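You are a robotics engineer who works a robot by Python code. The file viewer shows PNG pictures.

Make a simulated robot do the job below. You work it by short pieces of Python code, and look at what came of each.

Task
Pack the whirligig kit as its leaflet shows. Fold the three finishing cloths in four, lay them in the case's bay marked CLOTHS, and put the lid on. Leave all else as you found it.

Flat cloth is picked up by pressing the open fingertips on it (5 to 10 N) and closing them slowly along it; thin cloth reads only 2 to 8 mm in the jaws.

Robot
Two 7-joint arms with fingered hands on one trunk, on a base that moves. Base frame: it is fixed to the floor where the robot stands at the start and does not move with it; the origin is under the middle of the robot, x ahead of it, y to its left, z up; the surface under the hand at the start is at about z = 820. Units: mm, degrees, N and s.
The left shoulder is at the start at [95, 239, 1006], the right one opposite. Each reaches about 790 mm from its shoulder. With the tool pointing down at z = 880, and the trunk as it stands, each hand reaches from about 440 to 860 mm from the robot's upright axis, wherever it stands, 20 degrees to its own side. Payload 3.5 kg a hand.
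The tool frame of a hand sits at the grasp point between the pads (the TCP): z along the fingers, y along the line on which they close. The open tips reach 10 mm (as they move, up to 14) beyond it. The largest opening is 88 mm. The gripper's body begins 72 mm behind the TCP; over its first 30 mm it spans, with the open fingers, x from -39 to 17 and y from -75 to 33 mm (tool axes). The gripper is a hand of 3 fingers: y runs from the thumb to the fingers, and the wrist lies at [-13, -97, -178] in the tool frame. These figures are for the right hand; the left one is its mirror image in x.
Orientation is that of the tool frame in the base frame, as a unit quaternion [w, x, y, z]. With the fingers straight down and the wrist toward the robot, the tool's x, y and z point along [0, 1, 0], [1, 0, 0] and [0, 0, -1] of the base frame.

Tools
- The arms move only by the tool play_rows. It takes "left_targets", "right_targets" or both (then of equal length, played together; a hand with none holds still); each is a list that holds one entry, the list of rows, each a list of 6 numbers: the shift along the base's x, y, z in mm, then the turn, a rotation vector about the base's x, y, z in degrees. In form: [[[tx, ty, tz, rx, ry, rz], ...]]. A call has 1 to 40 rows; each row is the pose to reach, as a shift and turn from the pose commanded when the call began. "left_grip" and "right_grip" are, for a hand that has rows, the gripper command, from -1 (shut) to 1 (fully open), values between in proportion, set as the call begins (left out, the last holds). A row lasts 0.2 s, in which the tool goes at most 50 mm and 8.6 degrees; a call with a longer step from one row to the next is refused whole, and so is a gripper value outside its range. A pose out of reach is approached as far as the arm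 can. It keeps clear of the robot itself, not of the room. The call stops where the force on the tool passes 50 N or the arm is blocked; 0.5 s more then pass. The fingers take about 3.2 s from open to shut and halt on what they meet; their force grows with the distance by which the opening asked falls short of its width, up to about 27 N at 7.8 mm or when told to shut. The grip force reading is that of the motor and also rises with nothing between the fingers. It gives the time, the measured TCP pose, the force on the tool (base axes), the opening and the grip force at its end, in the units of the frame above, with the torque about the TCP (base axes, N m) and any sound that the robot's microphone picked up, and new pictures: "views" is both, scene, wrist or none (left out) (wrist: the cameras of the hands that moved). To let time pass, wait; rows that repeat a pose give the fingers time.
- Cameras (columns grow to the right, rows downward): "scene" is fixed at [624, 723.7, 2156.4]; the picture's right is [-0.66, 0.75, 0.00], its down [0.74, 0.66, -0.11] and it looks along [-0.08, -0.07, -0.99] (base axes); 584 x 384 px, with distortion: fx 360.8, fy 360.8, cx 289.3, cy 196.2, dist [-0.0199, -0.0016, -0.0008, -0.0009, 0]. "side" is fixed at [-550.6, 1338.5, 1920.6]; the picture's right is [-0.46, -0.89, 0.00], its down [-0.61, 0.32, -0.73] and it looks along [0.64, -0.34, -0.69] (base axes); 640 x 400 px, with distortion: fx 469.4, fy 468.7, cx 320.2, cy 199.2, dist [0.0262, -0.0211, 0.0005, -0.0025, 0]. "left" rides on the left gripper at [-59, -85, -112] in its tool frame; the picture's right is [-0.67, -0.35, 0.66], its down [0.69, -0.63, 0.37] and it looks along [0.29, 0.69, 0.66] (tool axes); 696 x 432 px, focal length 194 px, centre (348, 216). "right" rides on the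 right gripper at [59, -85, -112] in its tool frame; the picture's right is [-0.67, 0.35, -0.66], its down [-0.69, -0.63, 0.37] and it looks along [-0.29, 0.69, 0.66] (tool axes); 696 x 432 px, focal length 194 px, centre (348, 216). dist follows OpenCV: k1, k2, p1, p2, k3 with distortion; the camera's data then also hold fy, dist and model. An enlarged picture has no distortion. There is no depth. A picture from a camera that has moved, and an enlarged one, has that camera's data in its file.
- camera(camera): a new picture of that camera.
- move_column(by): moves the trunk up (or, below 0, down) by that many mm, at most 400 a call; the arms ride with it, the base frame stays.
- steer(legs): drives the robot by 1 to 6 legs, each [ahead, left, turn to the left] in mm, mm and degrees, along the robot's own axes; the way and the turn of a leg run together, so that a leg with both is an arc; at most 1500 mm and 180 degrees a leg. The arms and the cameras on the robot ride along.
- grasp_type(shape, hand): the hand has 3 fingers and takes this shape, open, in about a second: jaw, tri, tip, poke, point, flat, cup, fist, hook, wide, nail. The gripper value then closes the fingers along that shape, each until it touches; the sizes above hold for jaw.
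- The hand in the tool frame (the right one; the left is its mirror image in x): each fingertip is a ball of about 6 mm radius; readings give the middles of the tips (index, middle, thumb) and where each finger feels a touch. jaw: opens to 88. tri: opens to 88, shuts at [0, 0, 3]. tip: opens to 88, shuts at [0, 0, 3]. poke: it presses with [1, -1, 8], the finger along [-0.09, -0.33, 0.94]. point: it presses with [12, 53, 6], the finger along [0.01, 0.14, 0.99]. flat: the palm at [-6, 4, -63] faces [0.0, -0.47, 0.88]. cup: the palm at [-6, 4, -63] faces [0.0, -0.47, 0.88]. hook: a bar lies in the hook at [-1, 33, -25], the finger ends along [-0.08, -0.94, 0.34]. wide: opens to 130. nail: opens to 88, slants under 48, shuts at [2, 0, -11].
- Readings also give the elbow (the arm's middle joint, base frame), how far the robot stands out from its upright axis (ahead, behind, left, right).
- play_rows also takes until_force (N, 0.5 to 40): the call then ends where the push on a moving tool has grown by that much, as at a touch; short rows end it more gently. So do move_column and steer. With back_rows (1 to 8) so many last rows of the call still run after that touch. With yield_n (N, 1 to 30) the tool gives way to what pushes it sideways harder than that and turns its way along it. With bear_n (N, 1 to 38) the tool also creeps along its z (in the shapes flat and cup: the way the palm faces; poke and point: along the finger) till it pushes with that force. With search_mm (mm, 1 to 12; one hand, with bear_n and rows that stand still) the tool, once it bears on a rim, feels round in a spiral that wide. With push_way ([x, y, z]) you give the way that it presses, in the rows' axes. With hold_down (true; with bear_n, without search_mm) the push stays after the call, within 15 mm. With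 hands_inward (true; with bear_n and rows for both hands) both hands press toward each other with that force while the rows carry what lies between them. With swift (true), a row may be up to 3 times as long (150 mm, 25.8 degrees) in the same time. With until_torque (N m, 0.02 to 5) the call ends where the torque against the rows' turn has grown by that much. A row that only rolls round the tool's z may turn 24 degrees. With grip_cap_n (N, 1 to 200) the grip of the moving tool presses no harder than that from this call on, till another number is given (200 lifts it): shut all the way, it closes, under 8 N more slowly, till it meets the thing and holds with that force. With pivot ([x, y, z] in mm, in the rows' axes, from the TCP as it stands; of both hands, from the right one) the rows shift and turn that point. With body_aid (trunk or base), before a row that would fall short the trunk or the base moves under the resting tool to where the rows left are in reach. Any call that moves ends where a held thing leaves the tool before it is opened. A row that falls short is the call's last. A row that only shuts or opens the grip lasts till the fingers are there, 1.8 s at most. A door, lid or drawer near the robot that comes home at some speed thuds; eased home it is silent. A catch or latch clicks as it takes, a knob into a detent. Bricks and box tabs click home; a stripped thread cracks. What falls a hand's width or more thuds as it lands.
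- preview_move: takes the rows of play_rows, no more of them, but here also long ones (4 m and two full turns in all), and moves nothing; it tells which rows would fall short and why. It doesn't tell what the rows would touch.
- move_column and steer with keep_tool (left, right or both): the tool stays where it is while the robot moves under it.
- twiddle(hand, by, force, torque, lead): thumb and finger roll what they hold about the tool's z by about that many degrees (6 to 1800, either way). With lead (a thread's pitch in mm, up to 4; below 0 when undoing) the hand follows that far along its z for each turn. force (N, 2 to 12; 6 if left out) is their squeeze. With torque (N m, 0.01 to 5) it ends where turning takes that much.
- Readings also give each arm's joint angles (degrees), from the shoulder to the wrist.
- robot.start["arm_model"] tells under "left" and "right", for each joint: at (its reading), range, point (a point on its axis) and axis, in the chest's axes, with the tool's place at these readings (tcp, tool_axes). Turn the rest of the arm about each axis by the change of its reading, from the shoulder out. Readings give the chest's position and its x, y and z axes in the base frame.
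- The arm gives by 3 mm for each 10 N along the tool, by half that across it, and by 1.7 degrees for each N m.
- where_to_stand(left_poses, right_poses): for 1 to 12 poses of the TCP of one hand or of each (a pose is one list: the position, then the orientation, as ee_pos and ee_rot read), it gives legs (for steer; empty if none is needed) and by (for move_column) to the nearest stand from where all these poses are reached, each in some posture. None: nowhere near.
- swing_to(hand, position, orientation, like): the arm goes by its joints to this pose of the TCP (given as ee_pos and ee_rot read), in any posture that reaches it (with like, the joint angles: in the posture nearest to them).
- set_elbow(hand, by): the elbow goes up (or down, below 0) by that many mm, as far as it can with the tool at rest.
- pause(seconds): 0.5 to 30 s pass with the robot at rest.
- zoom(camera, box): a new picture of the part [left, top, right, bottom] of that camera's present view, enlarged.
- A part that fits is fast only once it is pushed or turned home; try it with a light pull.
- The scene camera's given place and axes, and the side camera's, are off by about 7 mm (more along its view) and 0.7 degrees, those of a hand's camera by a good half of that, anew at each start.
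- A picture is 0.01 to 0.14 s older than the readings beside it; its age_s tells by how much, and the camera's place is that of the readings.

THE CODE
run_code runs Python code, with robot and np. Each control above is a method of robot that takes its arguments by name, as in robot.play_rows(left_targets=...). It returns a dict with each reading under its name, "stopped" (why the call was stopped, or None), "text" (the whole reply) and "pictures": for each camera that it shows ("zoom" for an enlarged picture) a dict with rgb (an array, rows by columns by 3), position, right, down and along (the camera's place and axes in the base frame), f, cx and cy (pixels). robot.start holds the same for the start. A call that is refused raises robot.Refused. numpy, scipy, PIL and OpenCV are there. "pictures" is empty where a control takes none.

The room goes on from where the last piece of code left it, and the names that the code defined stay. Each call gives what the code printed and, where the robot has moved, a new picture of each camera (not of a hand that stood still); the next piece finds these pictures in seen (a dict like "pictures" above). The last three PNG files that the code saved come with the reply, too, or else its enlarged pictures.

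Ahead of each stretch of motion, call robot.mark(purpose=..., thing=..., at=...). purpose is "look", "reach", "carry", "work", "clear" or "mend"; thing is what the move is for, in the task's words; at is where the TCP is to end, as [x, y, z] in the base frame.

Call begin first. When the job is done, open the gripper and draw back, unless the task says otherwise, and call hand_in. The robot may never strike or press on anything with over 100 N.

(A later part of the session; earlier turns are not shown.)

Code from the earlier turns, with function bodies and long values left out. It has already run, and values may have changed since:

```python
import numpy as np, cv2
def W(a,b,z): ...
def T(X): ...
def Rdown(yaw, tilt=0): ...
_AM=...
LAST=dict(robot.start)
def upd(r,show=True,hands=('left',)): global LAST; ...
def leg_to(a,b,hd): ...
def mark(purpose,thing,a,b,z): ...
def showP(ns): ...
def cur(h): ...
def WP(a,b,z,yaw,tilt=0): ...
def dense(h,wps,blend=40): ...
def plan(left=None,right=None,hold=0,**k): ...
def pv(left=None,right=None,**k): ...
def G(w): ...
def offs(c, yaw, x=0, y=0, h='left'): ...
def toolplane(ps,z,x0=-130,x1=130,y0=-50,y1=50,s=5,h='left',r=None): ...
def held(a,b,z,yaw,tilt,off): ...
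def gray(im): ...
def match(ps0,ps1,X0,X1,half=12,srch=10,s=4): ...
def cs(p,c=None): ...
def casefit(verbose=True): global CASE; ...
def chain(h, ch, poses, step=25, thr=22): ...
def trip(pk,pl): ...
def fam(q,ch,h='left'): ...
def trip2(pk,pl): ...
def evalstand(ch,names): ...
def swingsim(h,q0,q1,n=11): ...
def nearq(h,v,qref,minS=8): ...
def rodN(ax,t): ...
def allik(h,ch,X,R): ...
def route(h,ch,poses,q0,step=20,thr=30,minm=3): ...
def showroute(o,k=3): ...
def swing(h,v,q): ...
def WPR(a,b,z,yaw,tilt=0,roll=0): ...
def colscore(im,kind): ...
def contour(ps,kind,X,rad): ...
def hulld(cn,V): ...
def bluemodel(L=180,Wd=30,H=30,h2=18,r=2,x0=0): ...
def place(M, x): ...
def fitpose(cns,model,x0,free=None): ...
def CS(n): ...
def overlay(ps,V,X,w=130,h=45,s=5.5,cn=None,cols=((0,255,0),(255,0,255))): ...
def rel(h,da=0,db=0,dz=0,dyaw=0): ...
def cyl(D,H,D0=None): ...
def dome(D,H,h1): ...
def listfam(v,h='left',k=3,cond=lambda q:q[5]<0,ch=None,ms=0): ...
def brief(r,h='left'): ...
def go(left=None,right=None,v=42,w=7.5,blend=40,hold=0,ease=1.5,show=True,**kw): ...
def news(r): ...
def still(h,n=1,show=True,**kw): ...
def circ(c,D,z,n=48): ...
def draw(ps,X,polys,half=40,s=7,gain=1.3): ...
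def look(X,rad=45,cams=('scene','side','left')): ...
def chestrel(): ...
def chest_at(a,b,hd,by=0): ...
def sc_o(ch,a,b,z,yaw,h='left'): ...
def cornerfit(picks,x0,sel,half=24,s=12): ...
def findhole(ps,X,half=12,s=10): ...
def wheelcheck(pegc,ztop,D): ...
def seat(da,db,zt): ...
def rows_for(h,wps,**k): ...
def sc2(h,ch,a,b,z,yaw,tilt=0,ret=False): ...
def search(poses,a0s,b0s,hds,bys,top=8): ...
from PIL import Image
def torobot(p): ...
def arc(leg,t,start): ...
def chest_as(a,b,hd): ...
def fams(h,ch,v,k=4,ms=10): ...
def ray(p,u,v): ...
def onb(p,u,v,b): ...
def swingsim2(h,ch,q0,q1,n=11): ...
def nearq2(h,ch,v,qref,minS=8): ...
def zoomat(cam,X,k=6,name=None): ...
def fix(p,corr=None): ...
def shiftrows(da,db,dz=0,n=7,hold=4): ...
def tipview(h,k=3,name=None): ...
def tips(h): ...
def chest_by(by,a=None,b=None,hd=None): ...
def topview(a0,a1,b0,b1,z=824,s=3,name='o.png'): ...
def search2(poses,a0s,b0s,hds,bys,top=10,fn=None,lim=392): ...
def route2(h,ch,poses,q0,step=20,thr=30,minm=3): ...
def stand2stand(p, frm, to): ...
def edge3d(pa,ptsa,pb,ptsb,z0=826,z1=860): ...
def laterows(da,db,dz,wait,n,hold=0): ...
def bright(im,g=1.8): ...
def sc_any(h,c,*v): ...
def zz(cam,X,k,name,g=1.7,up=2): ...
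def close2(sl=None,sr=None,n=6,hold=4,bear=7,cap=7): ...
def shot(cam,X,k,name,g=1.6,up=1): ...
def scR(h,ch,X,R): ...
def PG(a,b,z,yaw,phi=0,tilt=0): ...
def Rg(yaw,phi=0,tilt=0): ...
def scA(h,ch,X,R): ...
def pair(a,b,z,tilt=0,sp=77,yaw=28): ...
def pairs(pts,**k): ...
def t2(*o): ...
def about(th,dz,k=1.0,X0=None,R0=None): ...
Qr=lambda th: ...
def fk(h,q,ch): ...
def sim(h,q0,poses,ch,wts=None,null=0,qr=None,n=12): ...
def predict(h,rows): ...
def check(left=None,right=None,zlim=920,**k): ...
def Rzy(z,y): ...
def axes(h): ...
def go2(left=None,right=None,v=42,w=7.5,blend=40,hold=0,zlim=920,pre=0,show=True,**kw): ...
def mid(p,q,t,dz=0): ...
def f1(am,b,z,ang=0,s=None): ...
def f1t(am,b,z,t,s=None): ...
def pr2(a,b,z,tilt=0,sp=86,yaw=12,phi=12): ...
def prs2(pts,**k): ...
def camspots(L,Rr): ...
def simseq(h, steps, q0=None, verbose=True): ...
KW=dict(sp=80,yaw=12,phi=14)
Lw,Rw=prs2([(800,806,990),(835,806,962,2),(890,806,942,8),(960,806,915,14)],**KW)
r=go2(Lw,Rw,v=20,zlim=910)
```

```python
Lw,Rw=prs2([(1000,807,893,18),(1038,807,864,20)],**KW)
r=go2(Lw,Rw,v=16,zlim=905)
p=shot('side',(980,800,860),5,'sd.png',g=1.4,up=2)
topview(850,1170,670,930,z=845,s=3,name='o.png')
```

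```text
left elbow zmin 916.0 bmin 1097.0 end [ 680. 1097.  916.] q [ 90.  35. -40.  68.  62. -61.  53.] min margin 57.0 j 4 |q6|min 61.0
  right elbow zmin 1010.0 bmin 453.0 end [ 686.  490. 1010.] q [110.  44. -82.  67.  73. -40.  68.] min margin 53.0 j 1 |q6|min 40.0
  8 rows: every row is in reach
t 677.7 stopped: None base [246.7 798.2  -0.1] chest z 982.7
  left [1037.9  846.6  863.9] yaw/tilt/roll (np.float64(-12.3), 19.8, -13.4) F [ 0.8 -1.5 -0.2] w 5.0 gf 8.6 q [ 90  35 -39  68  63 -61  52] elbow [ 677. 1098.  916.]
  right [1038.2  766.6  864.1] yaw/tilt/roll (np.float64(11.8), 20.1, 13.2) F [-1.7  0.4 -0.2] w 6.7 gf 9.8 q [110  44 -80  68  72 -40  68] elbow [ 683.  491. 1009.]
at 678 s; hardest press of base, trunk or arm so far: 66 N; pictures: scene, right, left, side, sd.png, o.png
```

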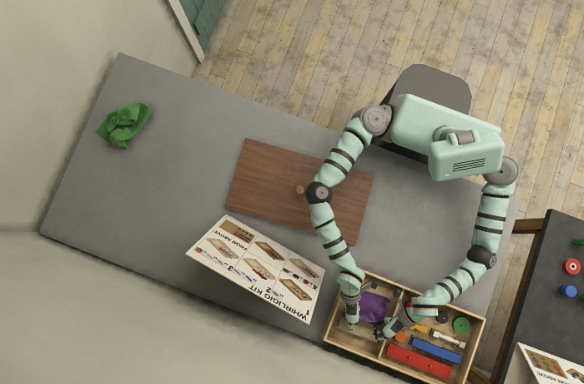

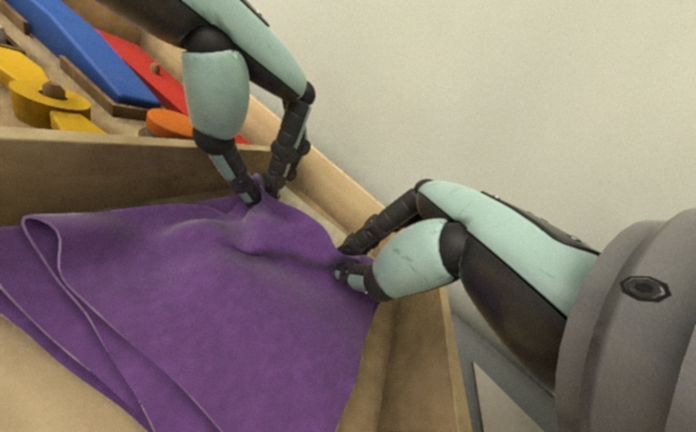

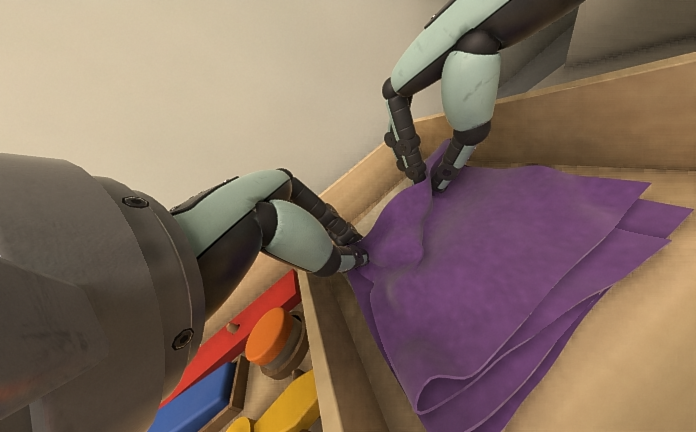

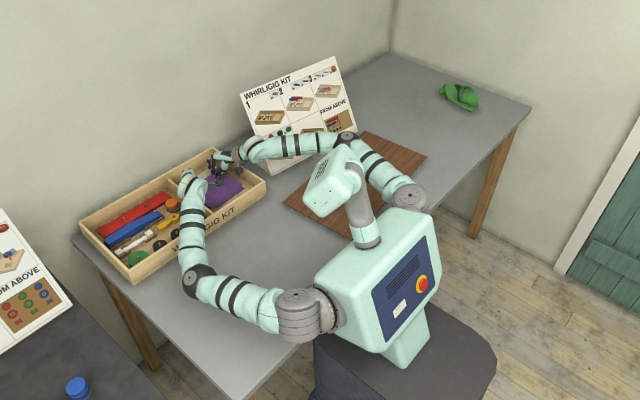

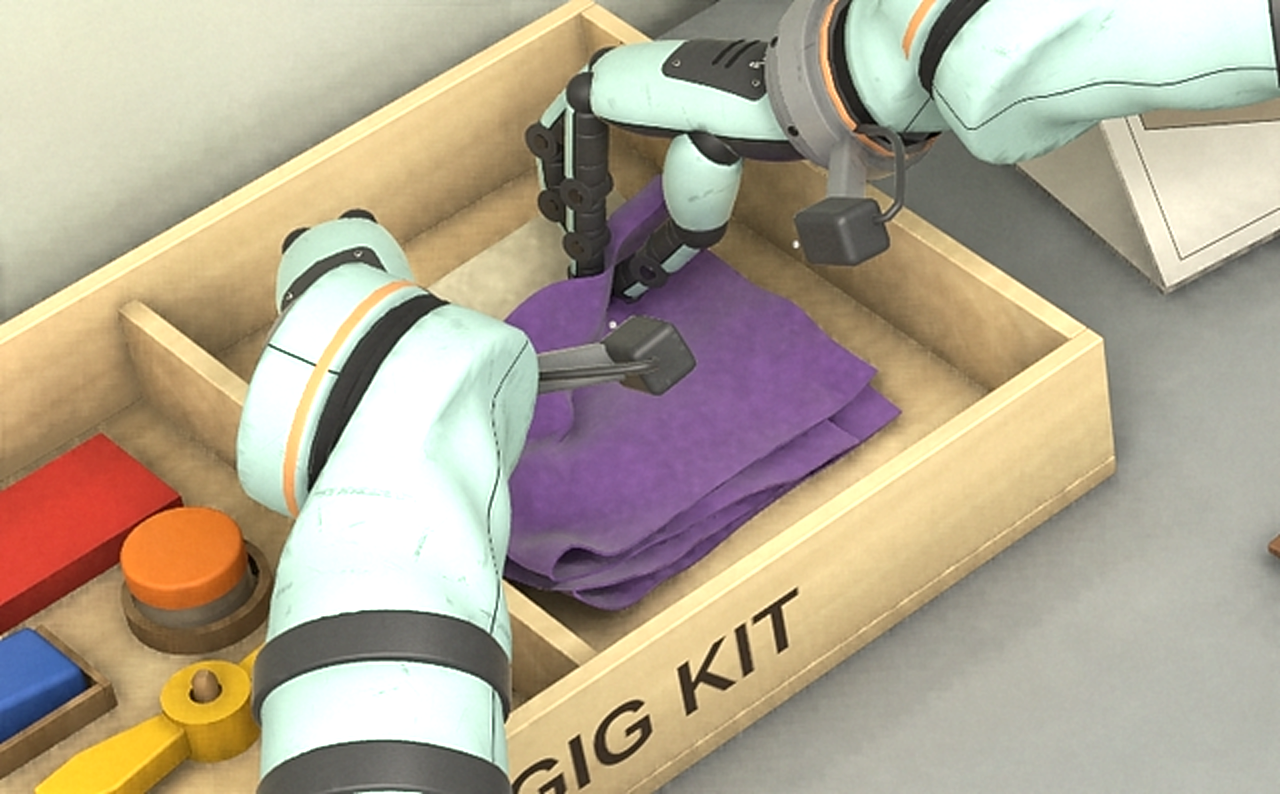

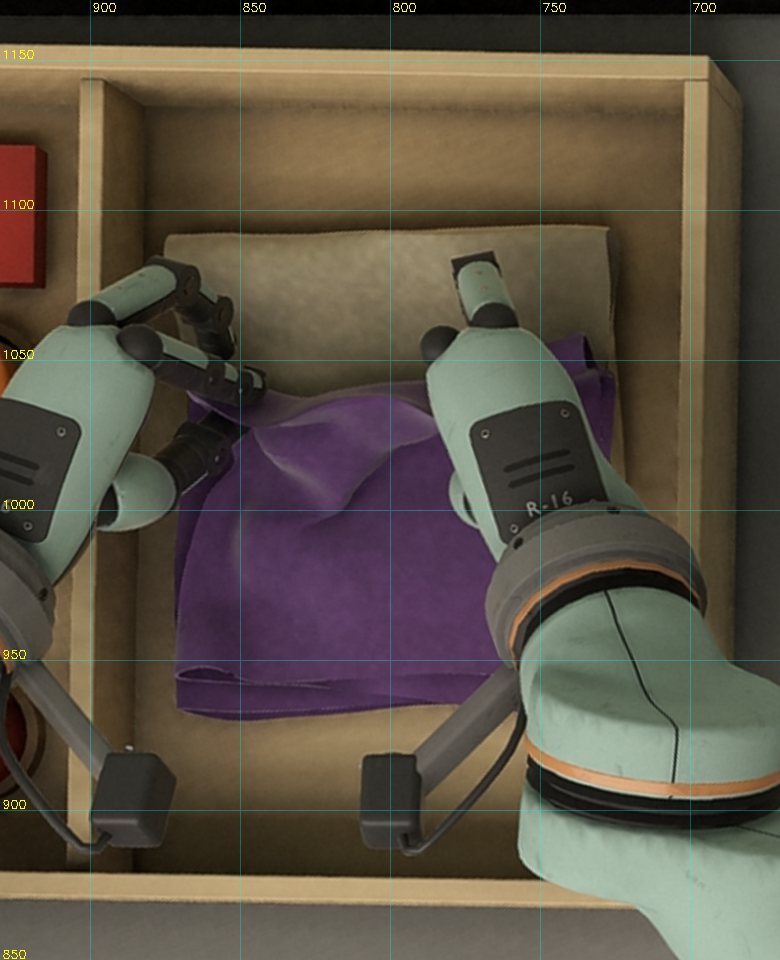

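```python
mark('clear','purple finishing cloth',1066,807,915)
Lw,Rw=prs2([(1060,807,866,20),(1070,807,885,20),(1066,807,915,20)],**KW)
r=go2(Lw,Rw,v=7,blend=8,zlim=905,left_grip=G(32),right_grip=G(32))
p=shot('side',(980,800,860),5,'sd.png',g=1.4,up=2)
topview(850,1170,670,930,z=845,s=3,name='o.png')
```

```text
left elbow zmin 916.0 bmin 1066.0 end [ 692. 1067.  957.] q [ 99.  32. -38.  54.  69. -62.  44.] min margin 52.0 j 4 |q6|min 58.0
  right elbow zmin 1005.0 bmin 491.0 end [ 691.  521. 1025.] q [114.  39. -77.  53.  87. -43.  51.] min margin 51.0 j 4 |q6|min 38.0
  12 rows: every row is in reach
t 681.1 stopped: None base [246.8 798.2  -0.1] chest z 983.3
  left [1066.9  847.1  914.3] yaw/tilt/roll (np.float64(-11.9), 20.2, -13.2) F [ 0.7 -1.9 -1.5] w 31.4 gf 0.0 q [ 99  32 -38  54  68 -62  44] elbow [ 689. 1068.  956.]
  right [1066.   767.1  915.2] yaw/tilt/roll (np.float64(11.9), 20.0, 13.2) F [-1.8 -0.4  0.2] w 30.8 gf 0.1 q [114  39 -79  54  88 -42  52] elbow [ 687.  522. 1030.]
at 681 s; hardest press of base, trunk or arm so far: 66 N; pictures: scene, right, left, side, sd.png, o.png
```

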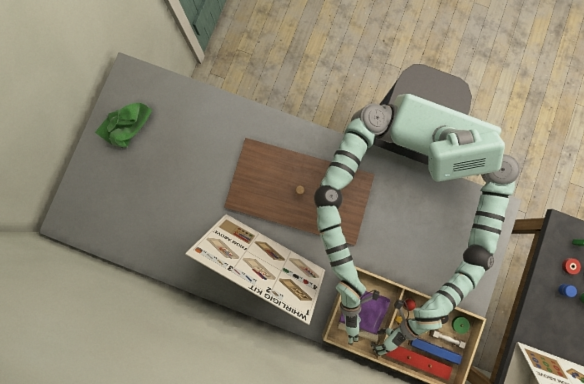

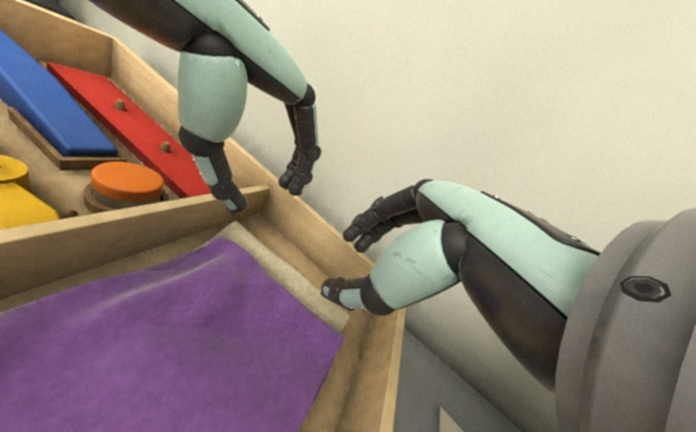

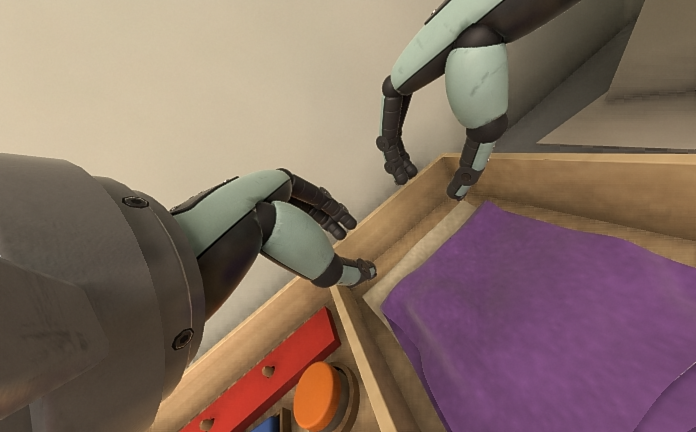

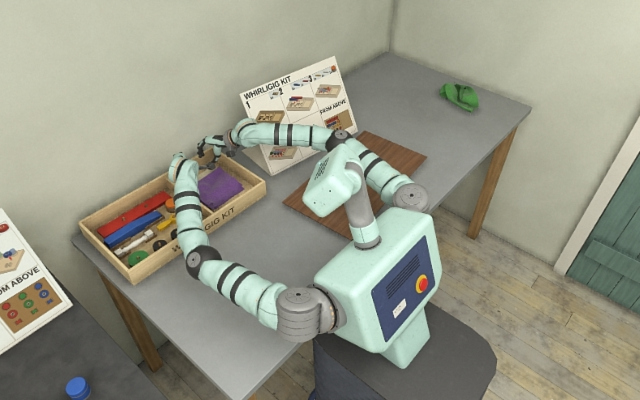

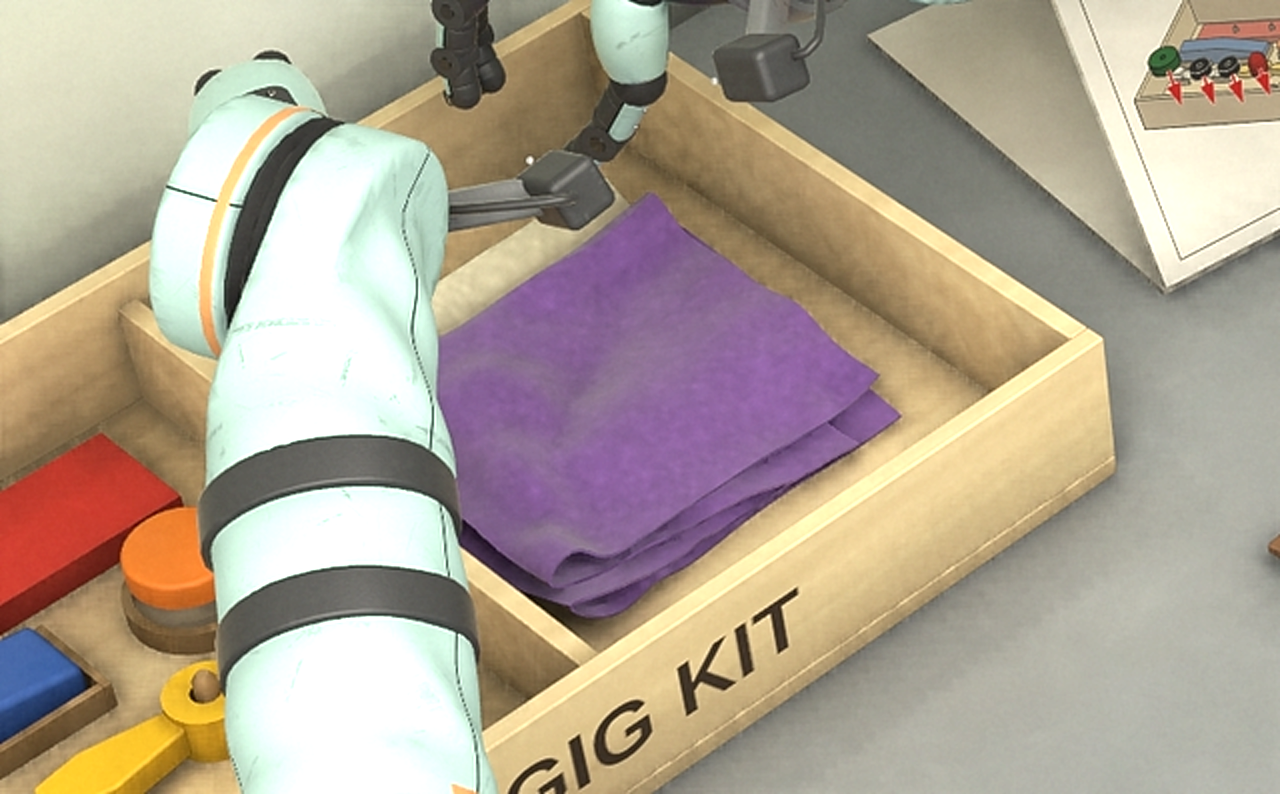

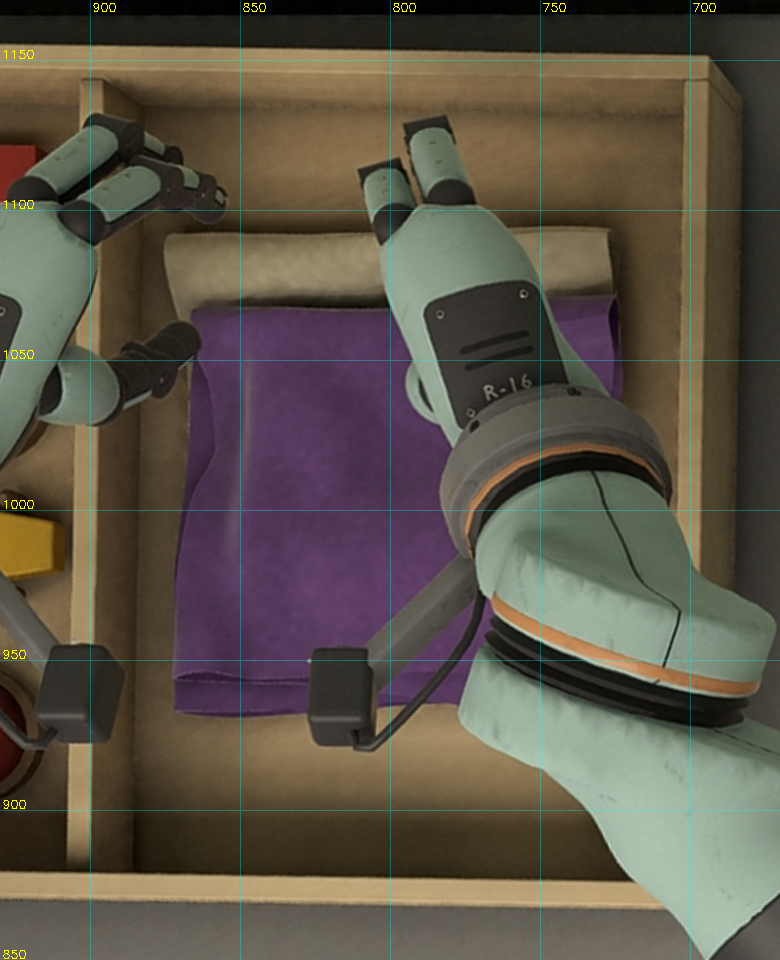

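```python
pS=shot('scene',(680,-300,840),6,'s.png',g=1.6,up=2)
pD=shot('side',(680,-300,840),6,'sd.png',g=1.6,up=2)
topview(540,820,-440,-160,z=835,s=4,name='o.png')
```

```text
at 681 s; hardest press of base, trunk or arm so far: 66 N; pictures: s.png, sd.png, o.png
```

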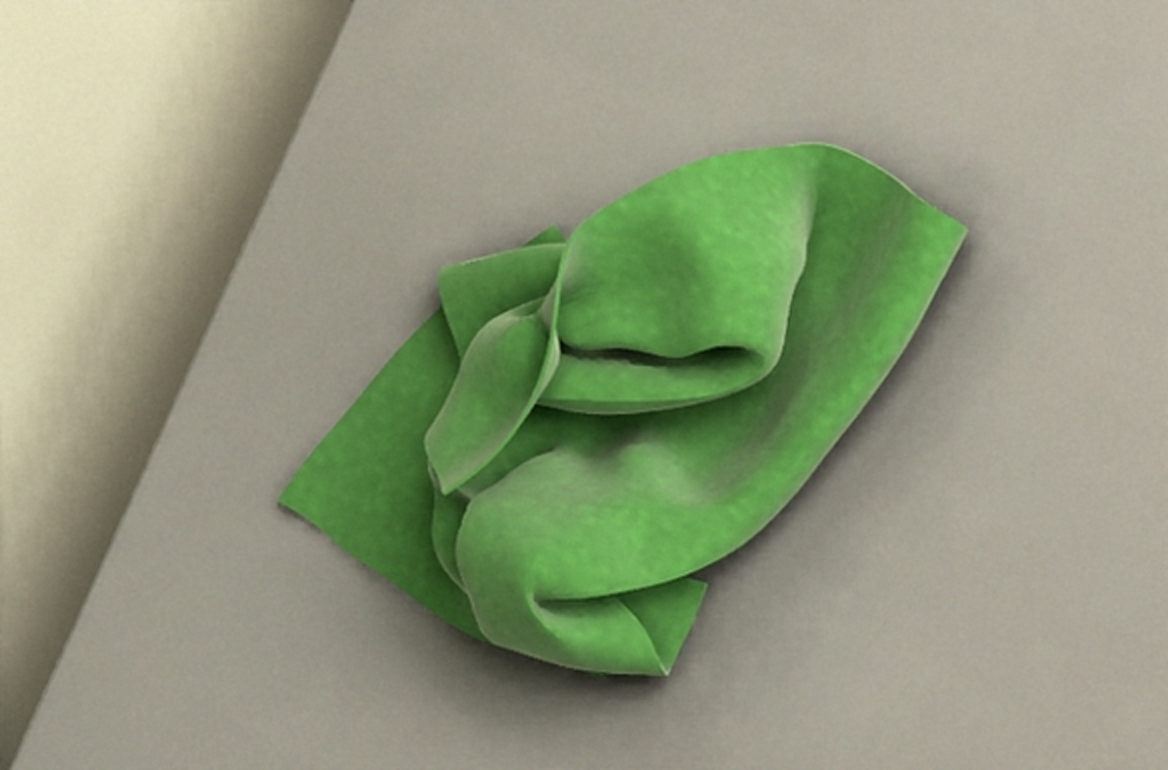

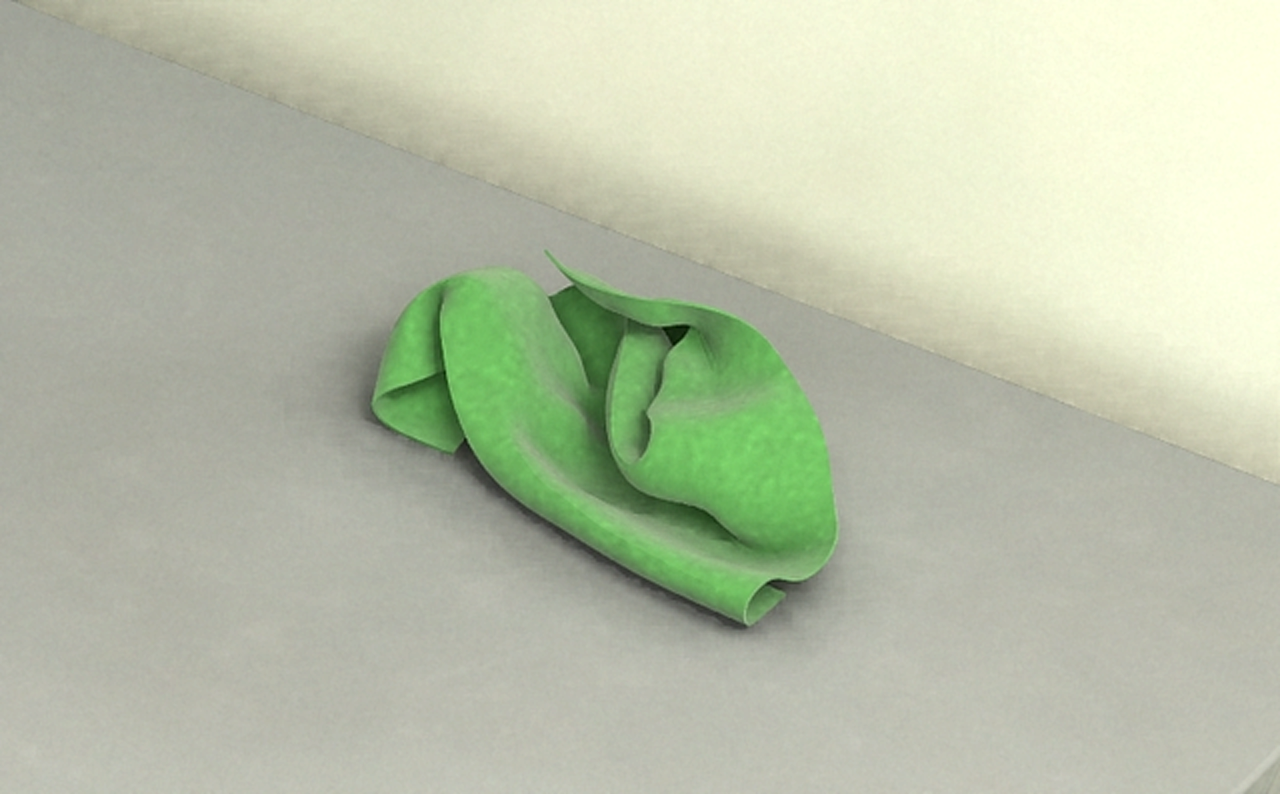

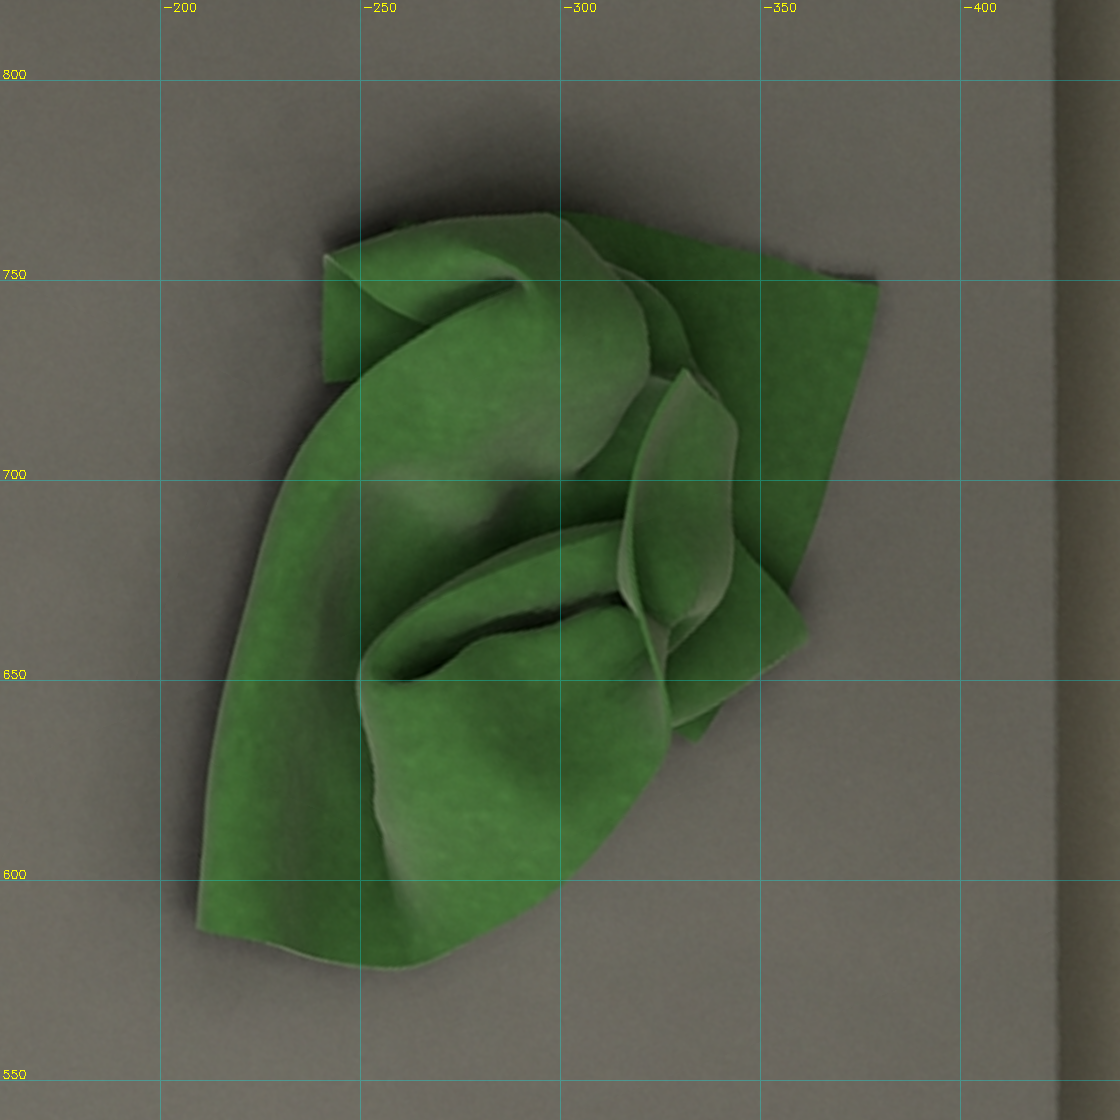

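```python
print(T(pS['position']),T(pD['position']))
def crop(p,box,s,name,g=1.6,grid=20):
    im=bright(p['rgb'],g); x0,y0,x1,y1=box
    c=cv2.resize(im[y0:y1,x0:x1],None,fx=s,fy=s,interpolation=cv2.INTER_CUBIC).copy()
    for x in range((x0//grid+1)*grid,x1,grid):
        X=int((x-x0+.5)*s); cv2.line(c,(X,0),(X,8),(255,255,0),1); cv2.putText(c,str(x),(X-12,22),0,.4,(255,255,0),1)
    for y in range((y0//grid+1)*grid,y1,grid):
        Y=int((y-y0+.5)*s); cv2.line(c,(0,Y),(8,Y),(255,255,0),1); cv2.putText(c,str(y),(10,Y+4),0,.4,(255,255,0),1)
    Image.fromarray(c).save(name)
def curvetri(p1,pts1,s1,p2,pts2,s2):
    P2=np.array(pts2,float); t=np.linspace(0,len(P2)-1,200); Q2=np.c_[np.interp(t,np.arange(len(P2)),P2[:,0]),np.interp(t,np.arange(len(P2)),P2[:,1])]
    for u,v in pts1:
        res=[t2((p1,u,v,s1),(p2,q[0],q[1],s2)) for q in Q2]; e=[np.max(np.abs(x[1])) for x in res]; i=int(np.argmin(e))
        print((u,v),Q2[i].round(),res[i][0],np.round(e[i],1))
print(t2((pS,445,493,2),(pD,547,250,2)))
print('A'); curvetri(pS,[(475,472),(500,450),(522,422),(540,395),(555,360)],2,pD,[(547,250),(560,272),(575,290),(620,315),(660,325),(690,322)],2)
print('B'); curvetri(pS,[(435,468),(425,440),(440,410),(455,380),(480,330),(520,305)],2,pD,[(547,250),(565,270),(610,285),(650,298),(700,305),(745,320)],2)
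crop(pS,(190,110,310,270),6,'s.png'); crop(pD,(250,110,400,190),7,'sd.png')
```

```text
[ 844.5  447.8 2167.5] [ -28.  1444.9 1918.9]
(array([ 731. , -306.6,  876.1]), [0.2, 0.2])
A
(475, 472) [563. 275.] [ 721.2 -303.5  870.9] 0.0
(500, 450) [580. 293.] [ 711.8 -300.3  868.8] 0.0
(522, 422) [601. 305.] [ 701.3 -297.1  869.4] 0.1
(540, 395) [624. 316.] [ 691.4 -295.4  869.5] 0.0
(555, 360) [653. 323.] [ 679.7 -294.4  871.6] 0.0
B
(435, 468) [575. 273.] [ 723.7 -320.   863.5] 0.0
(425, 440) [604. 283.] [ 716.2 -329.6  858.4] 0.0
(440, 410) [627. 291.] [ 705.8 -328.2  859.8] 0.0
(455, 380) [652. 298.] [ 695.5 -326.9  861.3] 0.0
(480, 330) [691. 304.] [ 678.7 -322.4  867.6] 0.0
(520, 305) [703. 306.] [ 668.3 -308.4  877. ] 0.1
at 681 s; hardest press of base, trunk or arm so far: 66 N; pictures: s.png, sd.png
```

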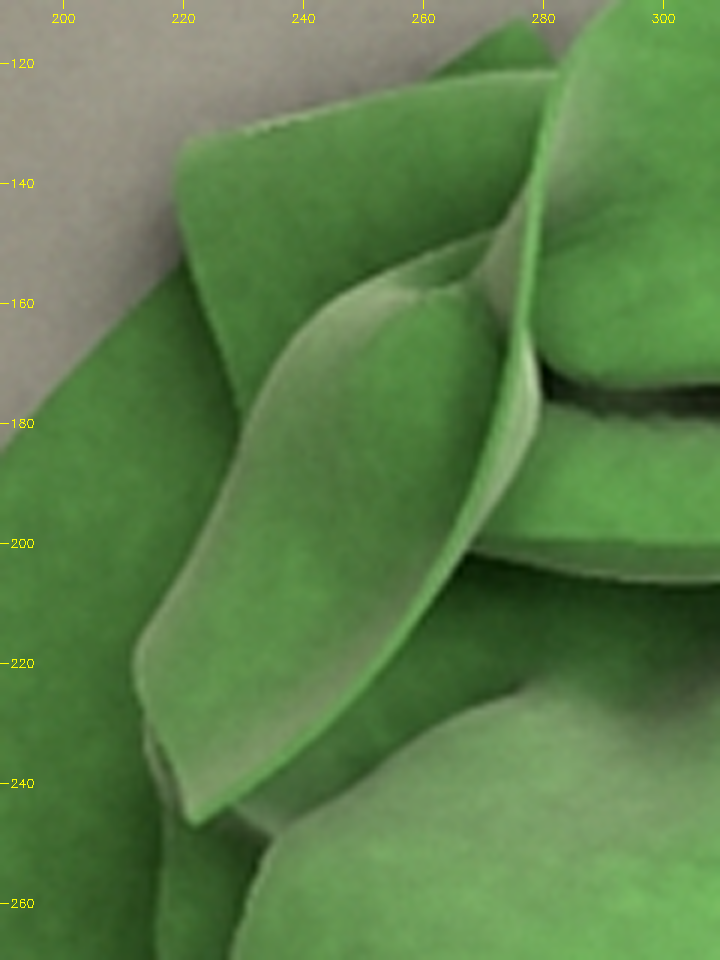

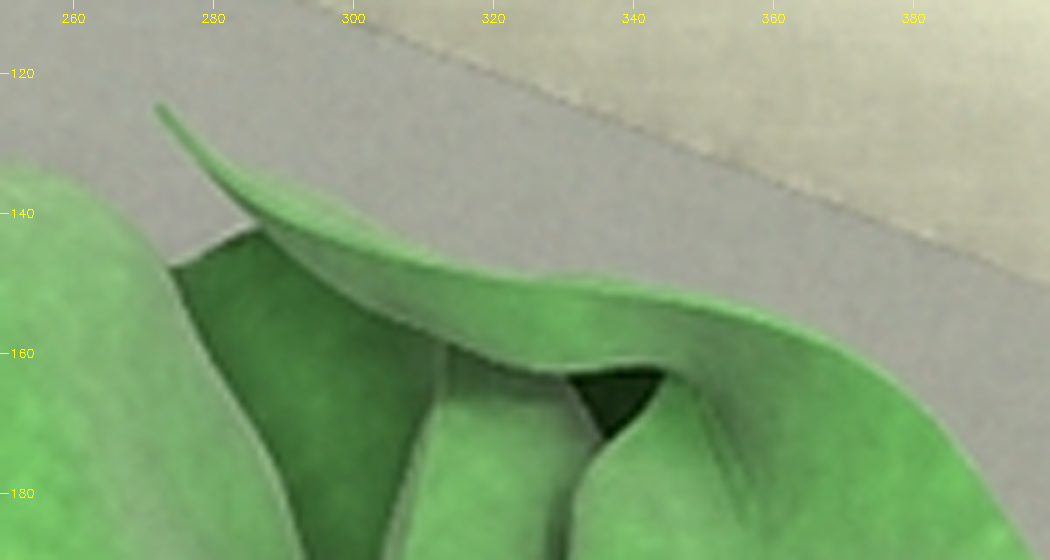

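```python
from scipy import ndimage as ndi
def projN(p,X):
    d=X-np.array(p['position']); z=d@np.array(p['along']); return (d@np.array(p['right']))/z*p['f']+p['cx'],(d@np.array(p['down']))/z*p.get('fy',p['f'])+p['cy']
Wm_=np.array([W(1.,0,0),W(0,1.,0),W(0,0,1.)])*1.0
Wm_=np.array([W(1000.,0,0),W(0,1000.,0),W(0,0,1000.)])/1000
def sweep(p1,p2,a0,a1,b0,b1,zs,s=2,sig=5):
    A,B=np.meshgrid(np.arange(a1,a0,-1/s),np.arange(b1,b0,-1/s),indexing='ij')
    g=[cv2.cvtColor(p['rgb'],cv2.COLOR_RGB2GRAY).astype(np.float32) for p in (p1,p2)]
    g=[np.log(x+5) for x in g]; sc=[];ims=[]
    for z in zs:
        X=np.stack([A,B,np.full_like(A,z)],-1)@Wm_
        I=[cv2.remap(x,*[c.astype(np.float32) for c in projN(p,X)],cv2.INTER_LINEAR) for x,p in zip(g,(p1,p2))]
        I=[ndi.gaussian_filter(x,1.2)-ndi.gaussian_filter(x,5) for x in I]
        I=[np.tanh(x/0.02) for x in I]
        sc.append(ndi.gaussian_filter(I[0]*I[1],sig*s/2)/np.sqrt(ndi.gaussian_filter(I[0]**2,sig*s/2)*ndi.gaussian_filter(I[1]**2,sig*s/2)+1e-6))
    sc=np.array(sc); return A,B,np.array(zs)[sc.argmax(0)],sc.max(0)
A_,B_,Zm,Sc=sweep(pS,pD,570,780,-400,-200,np.arange(818,882,1.),s=3,sig=6)
col=cv2.applyColorMap(np.clip((Zm-818)*4,0,255).astype(np.uint8),cv2.COLORMAP_TURBO)[...,::-1].copy(); col[Sc<0.55]=0
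col=cv2.resize(col,None,fx=1.5,fy=1.5)
for a in range(580,780,20): y=int((780-a)*4.5); cv2.line(col,(0,y),(900,y),(128,128,128),1); cv2.putText(col,str(a),(2,y-2),0,.45,(255,255,255),1)
for b in range(-400,-200,20): x=int((-200-b)*4.5); cv2.line(col,(x,0),(x,945),(128,128,128),1); cv2.putText(col,str(b),(x+2,12),0,.45,(255,255,255),1)
Image.fromarray(col).save('o.png')
print('     ',*[f'{b:5d}' for b in range(-250,-345,-10)])
for a in range(750,660,-10):
    print(a,' ',*[ (f'{Zm[(780-a)*3,(-200-b)*3]:5.0f}' if Sc[(780-a)*3,(-200-b)*3]>.55 else '    .') for b in range(-250,-345,-10)])
```

```text
       -250  -260  -270  -280  -290  -300  -310  -320  -330  -340
750     858   849   818     .     .     .     .     .     .     .
740     866   866     .     .     .     .     .     .     .     .
730     821   827   822     .     .     .     .     .     .     .
720     830     .     .     .     .   876   848   845     .     .
710       .     .     .     .     .   869   832     .     .     .
700       .   876     .     .     .   869     .   818     .     .
690       .     .     .   832   850     .     .     .     .     .
680       .   853   849   861   857     .     .     .     .     .
670     858   853   828   854   861     .     .     .     .     .
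at 681 s; hardest press of base, trunk or arm so far: 66 N; pictures: o.png
```

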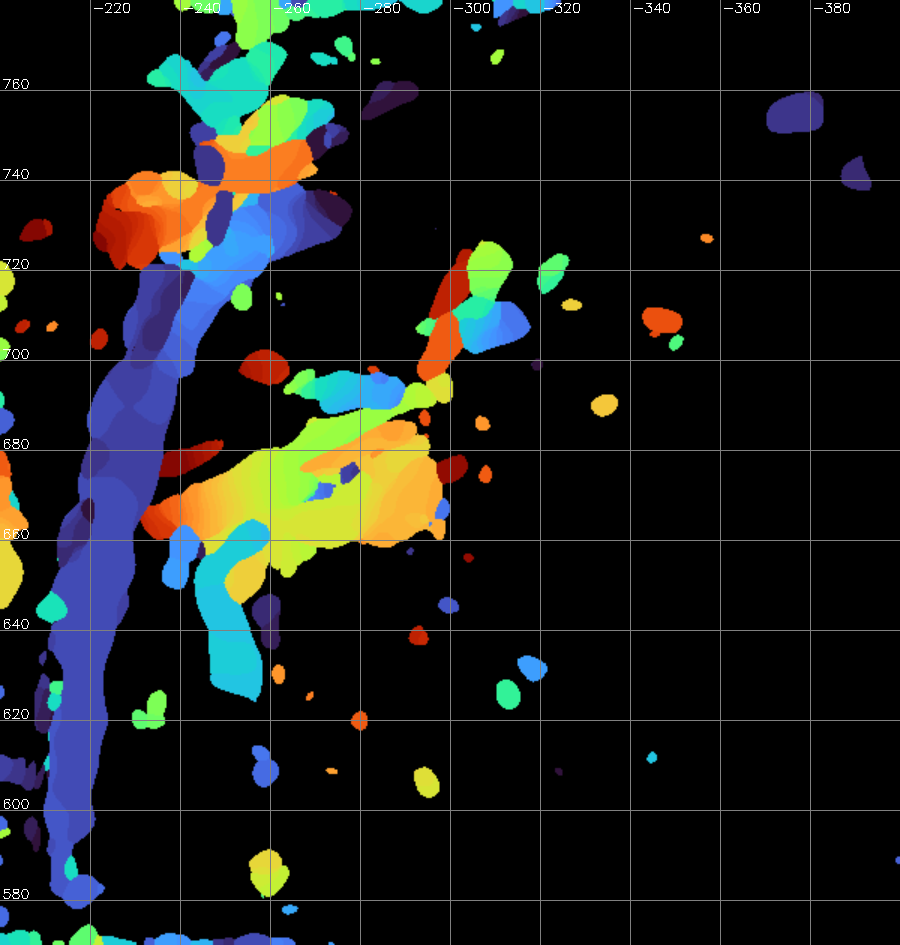

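```python
Rgr=Rdown(-88,28)
for by in (0,70,140):
    for st in [(136,60,0),(136,100,-8),(170,100,-8),(136,40,-8),(200,120,-5)]:
        ch=chest_by(by,*st)
        print(by,st,scR('right',ch,(708,-310,862),Rgr))
print(LAST['how far the robot stands out'] if 'how far the robot stands out' in LAST else [k for k in LAST])
```

```text
0 (136, 60, 0) (-5, array([ -57.,  152.,   73.,   93.,  138., -163., -152.]), array([ 493., -328., 1069.]))
0 (136, 100, -8) (5, array([ 121.,   59., -104.,   95.,  131., -159., -157.]), array([ 487., -321., 1069.]))
0 (170, 100, -8) (-5, array([ 122.,   63., -105.,  104.,  143., -169., -143.]), array([ 506., -337., 1077.]))
0 (136, 40, -8) (-11, array([ 124.,   50., -105.,   93.,  154., -175., -136.]), array([ 509., -341., 1074.]))
0 (200, 120, -5) (2, array([ -54.,  145.,   69.,  105.,  131., -156., -156.]), array([ 496., -324., 1082.]))
70 (136, 60, 0) (15, array([ 104.,   57., -107.,   91.,  122., -148., -157.]), array([ 511., -320., 1110.]))
70 (136, 100, -8) (5, array([  93.,   49.,  -87.,   80.,  112., -159., -164.]), array([ 470., -308., 1056.]))
70 (170, 100, -8) (11, array([ 101.,   53.,  -99.,   91.,  118., -153., -158.]), array([ 497., -319., 1092.]))
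70 (136, 40, -8) (12, array([ 105.,   41., -102.,   79.,  122., -151., -160.]), array([ 496., -317., 1092.]))
70 (200, 120, -5) (15, array([ 105.,   63., -109.,  103.,  116., -146., -157.]), array([ 518., -318., 1122.]))
140 (136, 60, 0) (21, array([  47.,   13.,   -7.,   69.,    5., -140.,  136.]), array([ 415., -211.,  926.]))
140 (136, 100, -8) (35, array([  55.,   12.,  -13.,   56.,    3., -129.,  132.]), array([ 407., -190.,  957.]))
140 (170, 100, -8) (23, array([  48.,   16.,  -18.,   70.,   15., -141.,  139.]), array([ 414., -215.,  934.]))
140 (136, 40, -8) (27, array([  57.,    4.,  -12.,   54.,    1., -134.,  138.]), array([ 411., -210.,  957.]))
140 (200, 120, -5) (13, array([  39.,   21.,  -15.,   84.,   19., -147.,  139.]), array([ 420., -218.,  911.]))
['stopped', 'text', 'time', 'left_ee_pos', 'left_ee_rot', 'left_force', 'left_ft_torque', 'left_grip_width', 'left_grip_force', 'left_shape', 'left_fingertips', 'left_joint angles', 'left_elbow', 'right_ee_pos', 'right_ee_rot', 'right_force', 'right_ft_torque', 'right_grip_width', 'right_grip_force', 'right_shape', 'right_fingertips', 'right_joint angles', 'right_elbow', 'trunk travel left (down, up)', 'robot x, y, heading', 'stands out', 'chest position', 'chest axes', 'pictures', 'arm_model', 'cut short', "left joints allow a turn about the tool's z of", "right joints allow a turn about the tool's z of", 'left_touch', 'left_mean force', 'right_mean force', 'stopped in row 8 (left hand)', 'the left forearm leant on something, up to 33 N', 'stops so far', 'left hand out of reach, approached as far as the arm can', 'stopped in row 5 (left hand)', 'right_touch', 'the left forearm leant on something, up to 96 N', 'hardest press of base, trunk or arm so far', 'stopped in row 13 (left hand)', 'left_still pressing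 with']
at 681 s; hardest press of base, trunk or arm so far: 66 N; pictures: none, as the robot has not moved
```

```python
for by in (70,140):
  for st in [(136,100,-8),(136,140,-20),(160,180,-25),(150,220,-20)]:
    ch=chest_by(by,*st)
    for yaw,tilt in [(-70,25),(-70,40),(-85,25),(-85,40)]:
        print(by,st,yaw,tilt,scR('right',ch,(708,-310,862),Rdown(yaw,tilt)))
print(LAST['stands out']); print(_AM['right']['rng'].T)
```

```text
70 (136, 100, -8) -70 25 (10, array([  68.,   50.,  -50.,   95.,   74., -154.,  162.]), array([ 420., -345.,  965.]))
70 (136, 100, -8) -70 40 (9, array([  59.,   41.,  -44.,   94.,   46., -155.,  153.]), array([ 410., -318.,  909.]))
70 (136, 100, -8) -85 25 (2, array([  90.,   51.,  -81.,   84.,  106., -156., -170.]), array([ 461., -322., 1048.]))
70 (136, 100, -8) -85 40 (10, array([ 104.,   44., -110.,   81.,  111., -150., -162.]), array([ 488., -275., 1088.]))
70 (136, 140, -20) -70 25 (33, array([  75.,   34.,  -50.,   78.,   50., -131.,  137.]), array([ 384., -290.,  957.]))
70 (136, 140, -20) -70 40 (30, array([  74.,   33.,  -58.,   78.,   38., -133.,  142.]), array([ 384., -282.,  945.]))
70 (136, 140, -20) -85 25 (22, array([  74.,   20.,  -34.,   63.,   37., -142.,  140.]), array([ 409., -227.,  933.]))
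70 (136, 140, -20) -85 40 (21, array([  74.,   19.,  -45.,   60.,   31., -143.,  146.]), array([ 409., -222.,  930.]))
70 (160, 180, -25) -70 25 (39, array([  78.,   35.,  -55.,   77.,   50., -123.,  133.]), array([ 375., -271.,  971.]))
70 (160, 180, -25) -70 40 (32, array([  77.,   34.,  -63.,   78.,   38., -126.,  140.]), array([ 375., -265.,  959.]))
70 (160, 180, -25) -85 25 (29, array([  76.,   21.,  -38.,   62.,   38., -135.,  136.]), array([ 404., -212.,  943.]))
70 (160, 180, -25) -85 40 (27, array([  76.,   20.,  -50.,   60.,   31., -136.,  143.]), array([ 404., -207.,  939.]))
70 (150, 220, -20) -70 25 (44, array([  74.,   45.,  -53.,   79.,   48., -117.,  128.]), array([ 368., -253.,  976.]))
70 (150, 220, -20) -70 40 (36, array([  73.,   44.,  -60.,   80.,   36., -120.,  136.]), array([ 368., -248.,  964.]))
70 (150, 220, -20) -85 25 (33, array([  74.,   32.,  -40.,   64.,   42., -131.,  135.]), array([ 401., -204.,  953.]))
70 (150, 220, -20) -85 40 (29, array([  75.,   32.,  -52.,   63.,   36., -133.,  143.]), array([ 402., -199.,  949.]))
140 (136, 100, -8) -70 25 (38, array([  52.,   32.,  -38.,   77.,   33., -126.,  134.]), array([ 380., -283.,  971.]))
140 (136, 100, -8) -70 40 (34, array([  50.,   28.,  -41.,   73.,   15., -125.,  136.]), array([ 375., -265.,  953.]))
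140 (136, 100, -8) -85 25 (34, array([  54.,   16.,  -17.,   61.,   12., -130.,  132.]), array([ 401., -208.,  956.]))
140 (136, 100, -8) -85 40 (34, array([  54.,   14.,  -24.,   54.,    0., -129.,  137.]), array([ 401., -196.,  952.]))
140 (136, 140, -20) -70 25 (45, array([  67.,   23.,  -51.,   56.,   30., -107.,  127.]), array([ 364., -233., 1013.]))
140 (136, 140, -20) -70 40 (40, array([  63.,   17.,  -50.,   52.,    9., -107.,  130.]), array([ 358., -210.,  986.]))
140 (136, 140, -20) -85 25 (6, array([  85.,   14.,  -90.,   29.,   69., -104.,  143.]), array([ 410., -173., 1074.]))
140 (136, 140, -20) -85 40 None
140 (160, 180, -25) -70 25 (44, array([  73.,   25.,  -66.,   54.,   39., -100.,  128.]), array([ 365., -218., 1041.]))
140 (160, 180, -25) -70 40 (40, array([  66.,   19.,  -59.,   52.,   15., -102.,  131.]), array([ 358., -194., 1002.]))
140 (160, 180, -25) -85 25 (1, array([ 85.,  12., -90.,  26.,  65., -98., 137.]), array([ 408., -145., 1072.]))
140 (160, 180, -25) -85 40 None
140 (150, 220, -20) -70 25 (46, array([ 70.,  34., -63.,  56.,  38., -95., 125.]), array([ 362., -201., 1042.]))
140 (150, 220, -20) -70 40 (43, array([ 61.,  26., -50.,  54.,   9., -97., 126.]), array([ 353., -175.,  993.]))
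140 (150, 220, -20) -85 25 (9, array([ 83.,  23., -89.,  31.,  64., -96., 136.]), array([ 410., -139., 1076.]))
140 (150, 220, -20) -85 40 (-13, array([ 79.,  12., -90.,  17.,  49., -95., 140.]), array([ 414.,  -90., 1043.]))
[870.0, 250.0, 350.0, 340.0]
[[ -66.  -23. -147.    2. -164. -164. -172.]
 [ 170.  147.  147.  144.  164.  164.  172.]]
at 681 s; hardest press of base, trunk or arm so far: 66 N; pictures: none, as the robot has not moved
```

```python
def scL(h,ch,X,R):
    Q,S,E=allik(h,ch,W(*[float(x) for x in X]),R)
    if len(Q)==0: return None
    k=(Q[:,5]<0)&(Q[:,1]>0)&(Q[:,0]<125)&(Q[:,0]>0)
    if not k.any(): return None
    i=np.where(k)[0][S[k].argmax()]; return round(S[i]),Q[i].round(),T(E[i]).round()
for by in (70,140):
  for st in [(120,40,-20),(110,60,-30),(110,20,-25),(120,-20,-20),(130,0,-12),(100,100,-35)]:
    ch=chest_by(by,*st)
    for yaw,tilt in [(-85,28)]:
        print(by,st,yaw,tilt,scL('left',ch,(708,-310,862),Rdown(yaw,tilt)))
p=shot('side',(246,795,600),2,'sd.png',g=1.8,up=2)
p=shot('scene',(246,795,600),2,'s.png',g=1.8,up=2)
```

```text
70 (120, 40, -20) -85 28 (43, array([ 90.,  22., -67.,  54., 118., -30., -31.]), array([ 578.,  115., 1001.]))
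70 (110, 60, -30) -85 28 (56, array([ 85.,  36., -66.,  65., 108., -26., -19.]), array([ 606.,  127., 1001.]))
70 (110, 20, -25) -85 28 (53, array([ 85.,  34., -66.,  66., 111., -28., -23.]), array([596., 124., 999.]))
70 (120, -20, -20) -85 28 (53, array([ 85.,  34., -66.,  71., 111., -29., -23.]), array([594., 123., 996.]))
70 (130, 0, -12) -85 28 (39, array([ 91.,  16., -67.,  53., 122., -33., -36.]), array([564., 108., 999.]))
70 (100, 100, -35) -85 28 (51, array([ 85.,  36., -66.,  59., 112., -26., -23.]), array([ 601.,  125., 1004.]))
140 (120, 40, -20) -85 28 None
140 (110, 60, -30) -85 28 (7, array([  87.,   18., -104.,   30., -156.,  -30.,  -87.]), array([ 536.,   64., 1082.]))
140 (110, 20, -25) -85 28 (14, array([  89.,   17., -109.,   34., -148.,  -32.,  -93.]), array([ 534.,   58., 1091.]))
140 (120, -20, -20) -85 28 (26, array([  92.,   18., -114.,   43., -138.,  -31., -101.]), array([ 542.,   54., 1108.]))
140 (130, 0, -12) -85 28 None
140 (100, 100, -35) -85 28 None
at 681 s; hardest press of base, trunk or arm so far: 66 N; pictures: sd.png, s.png
```

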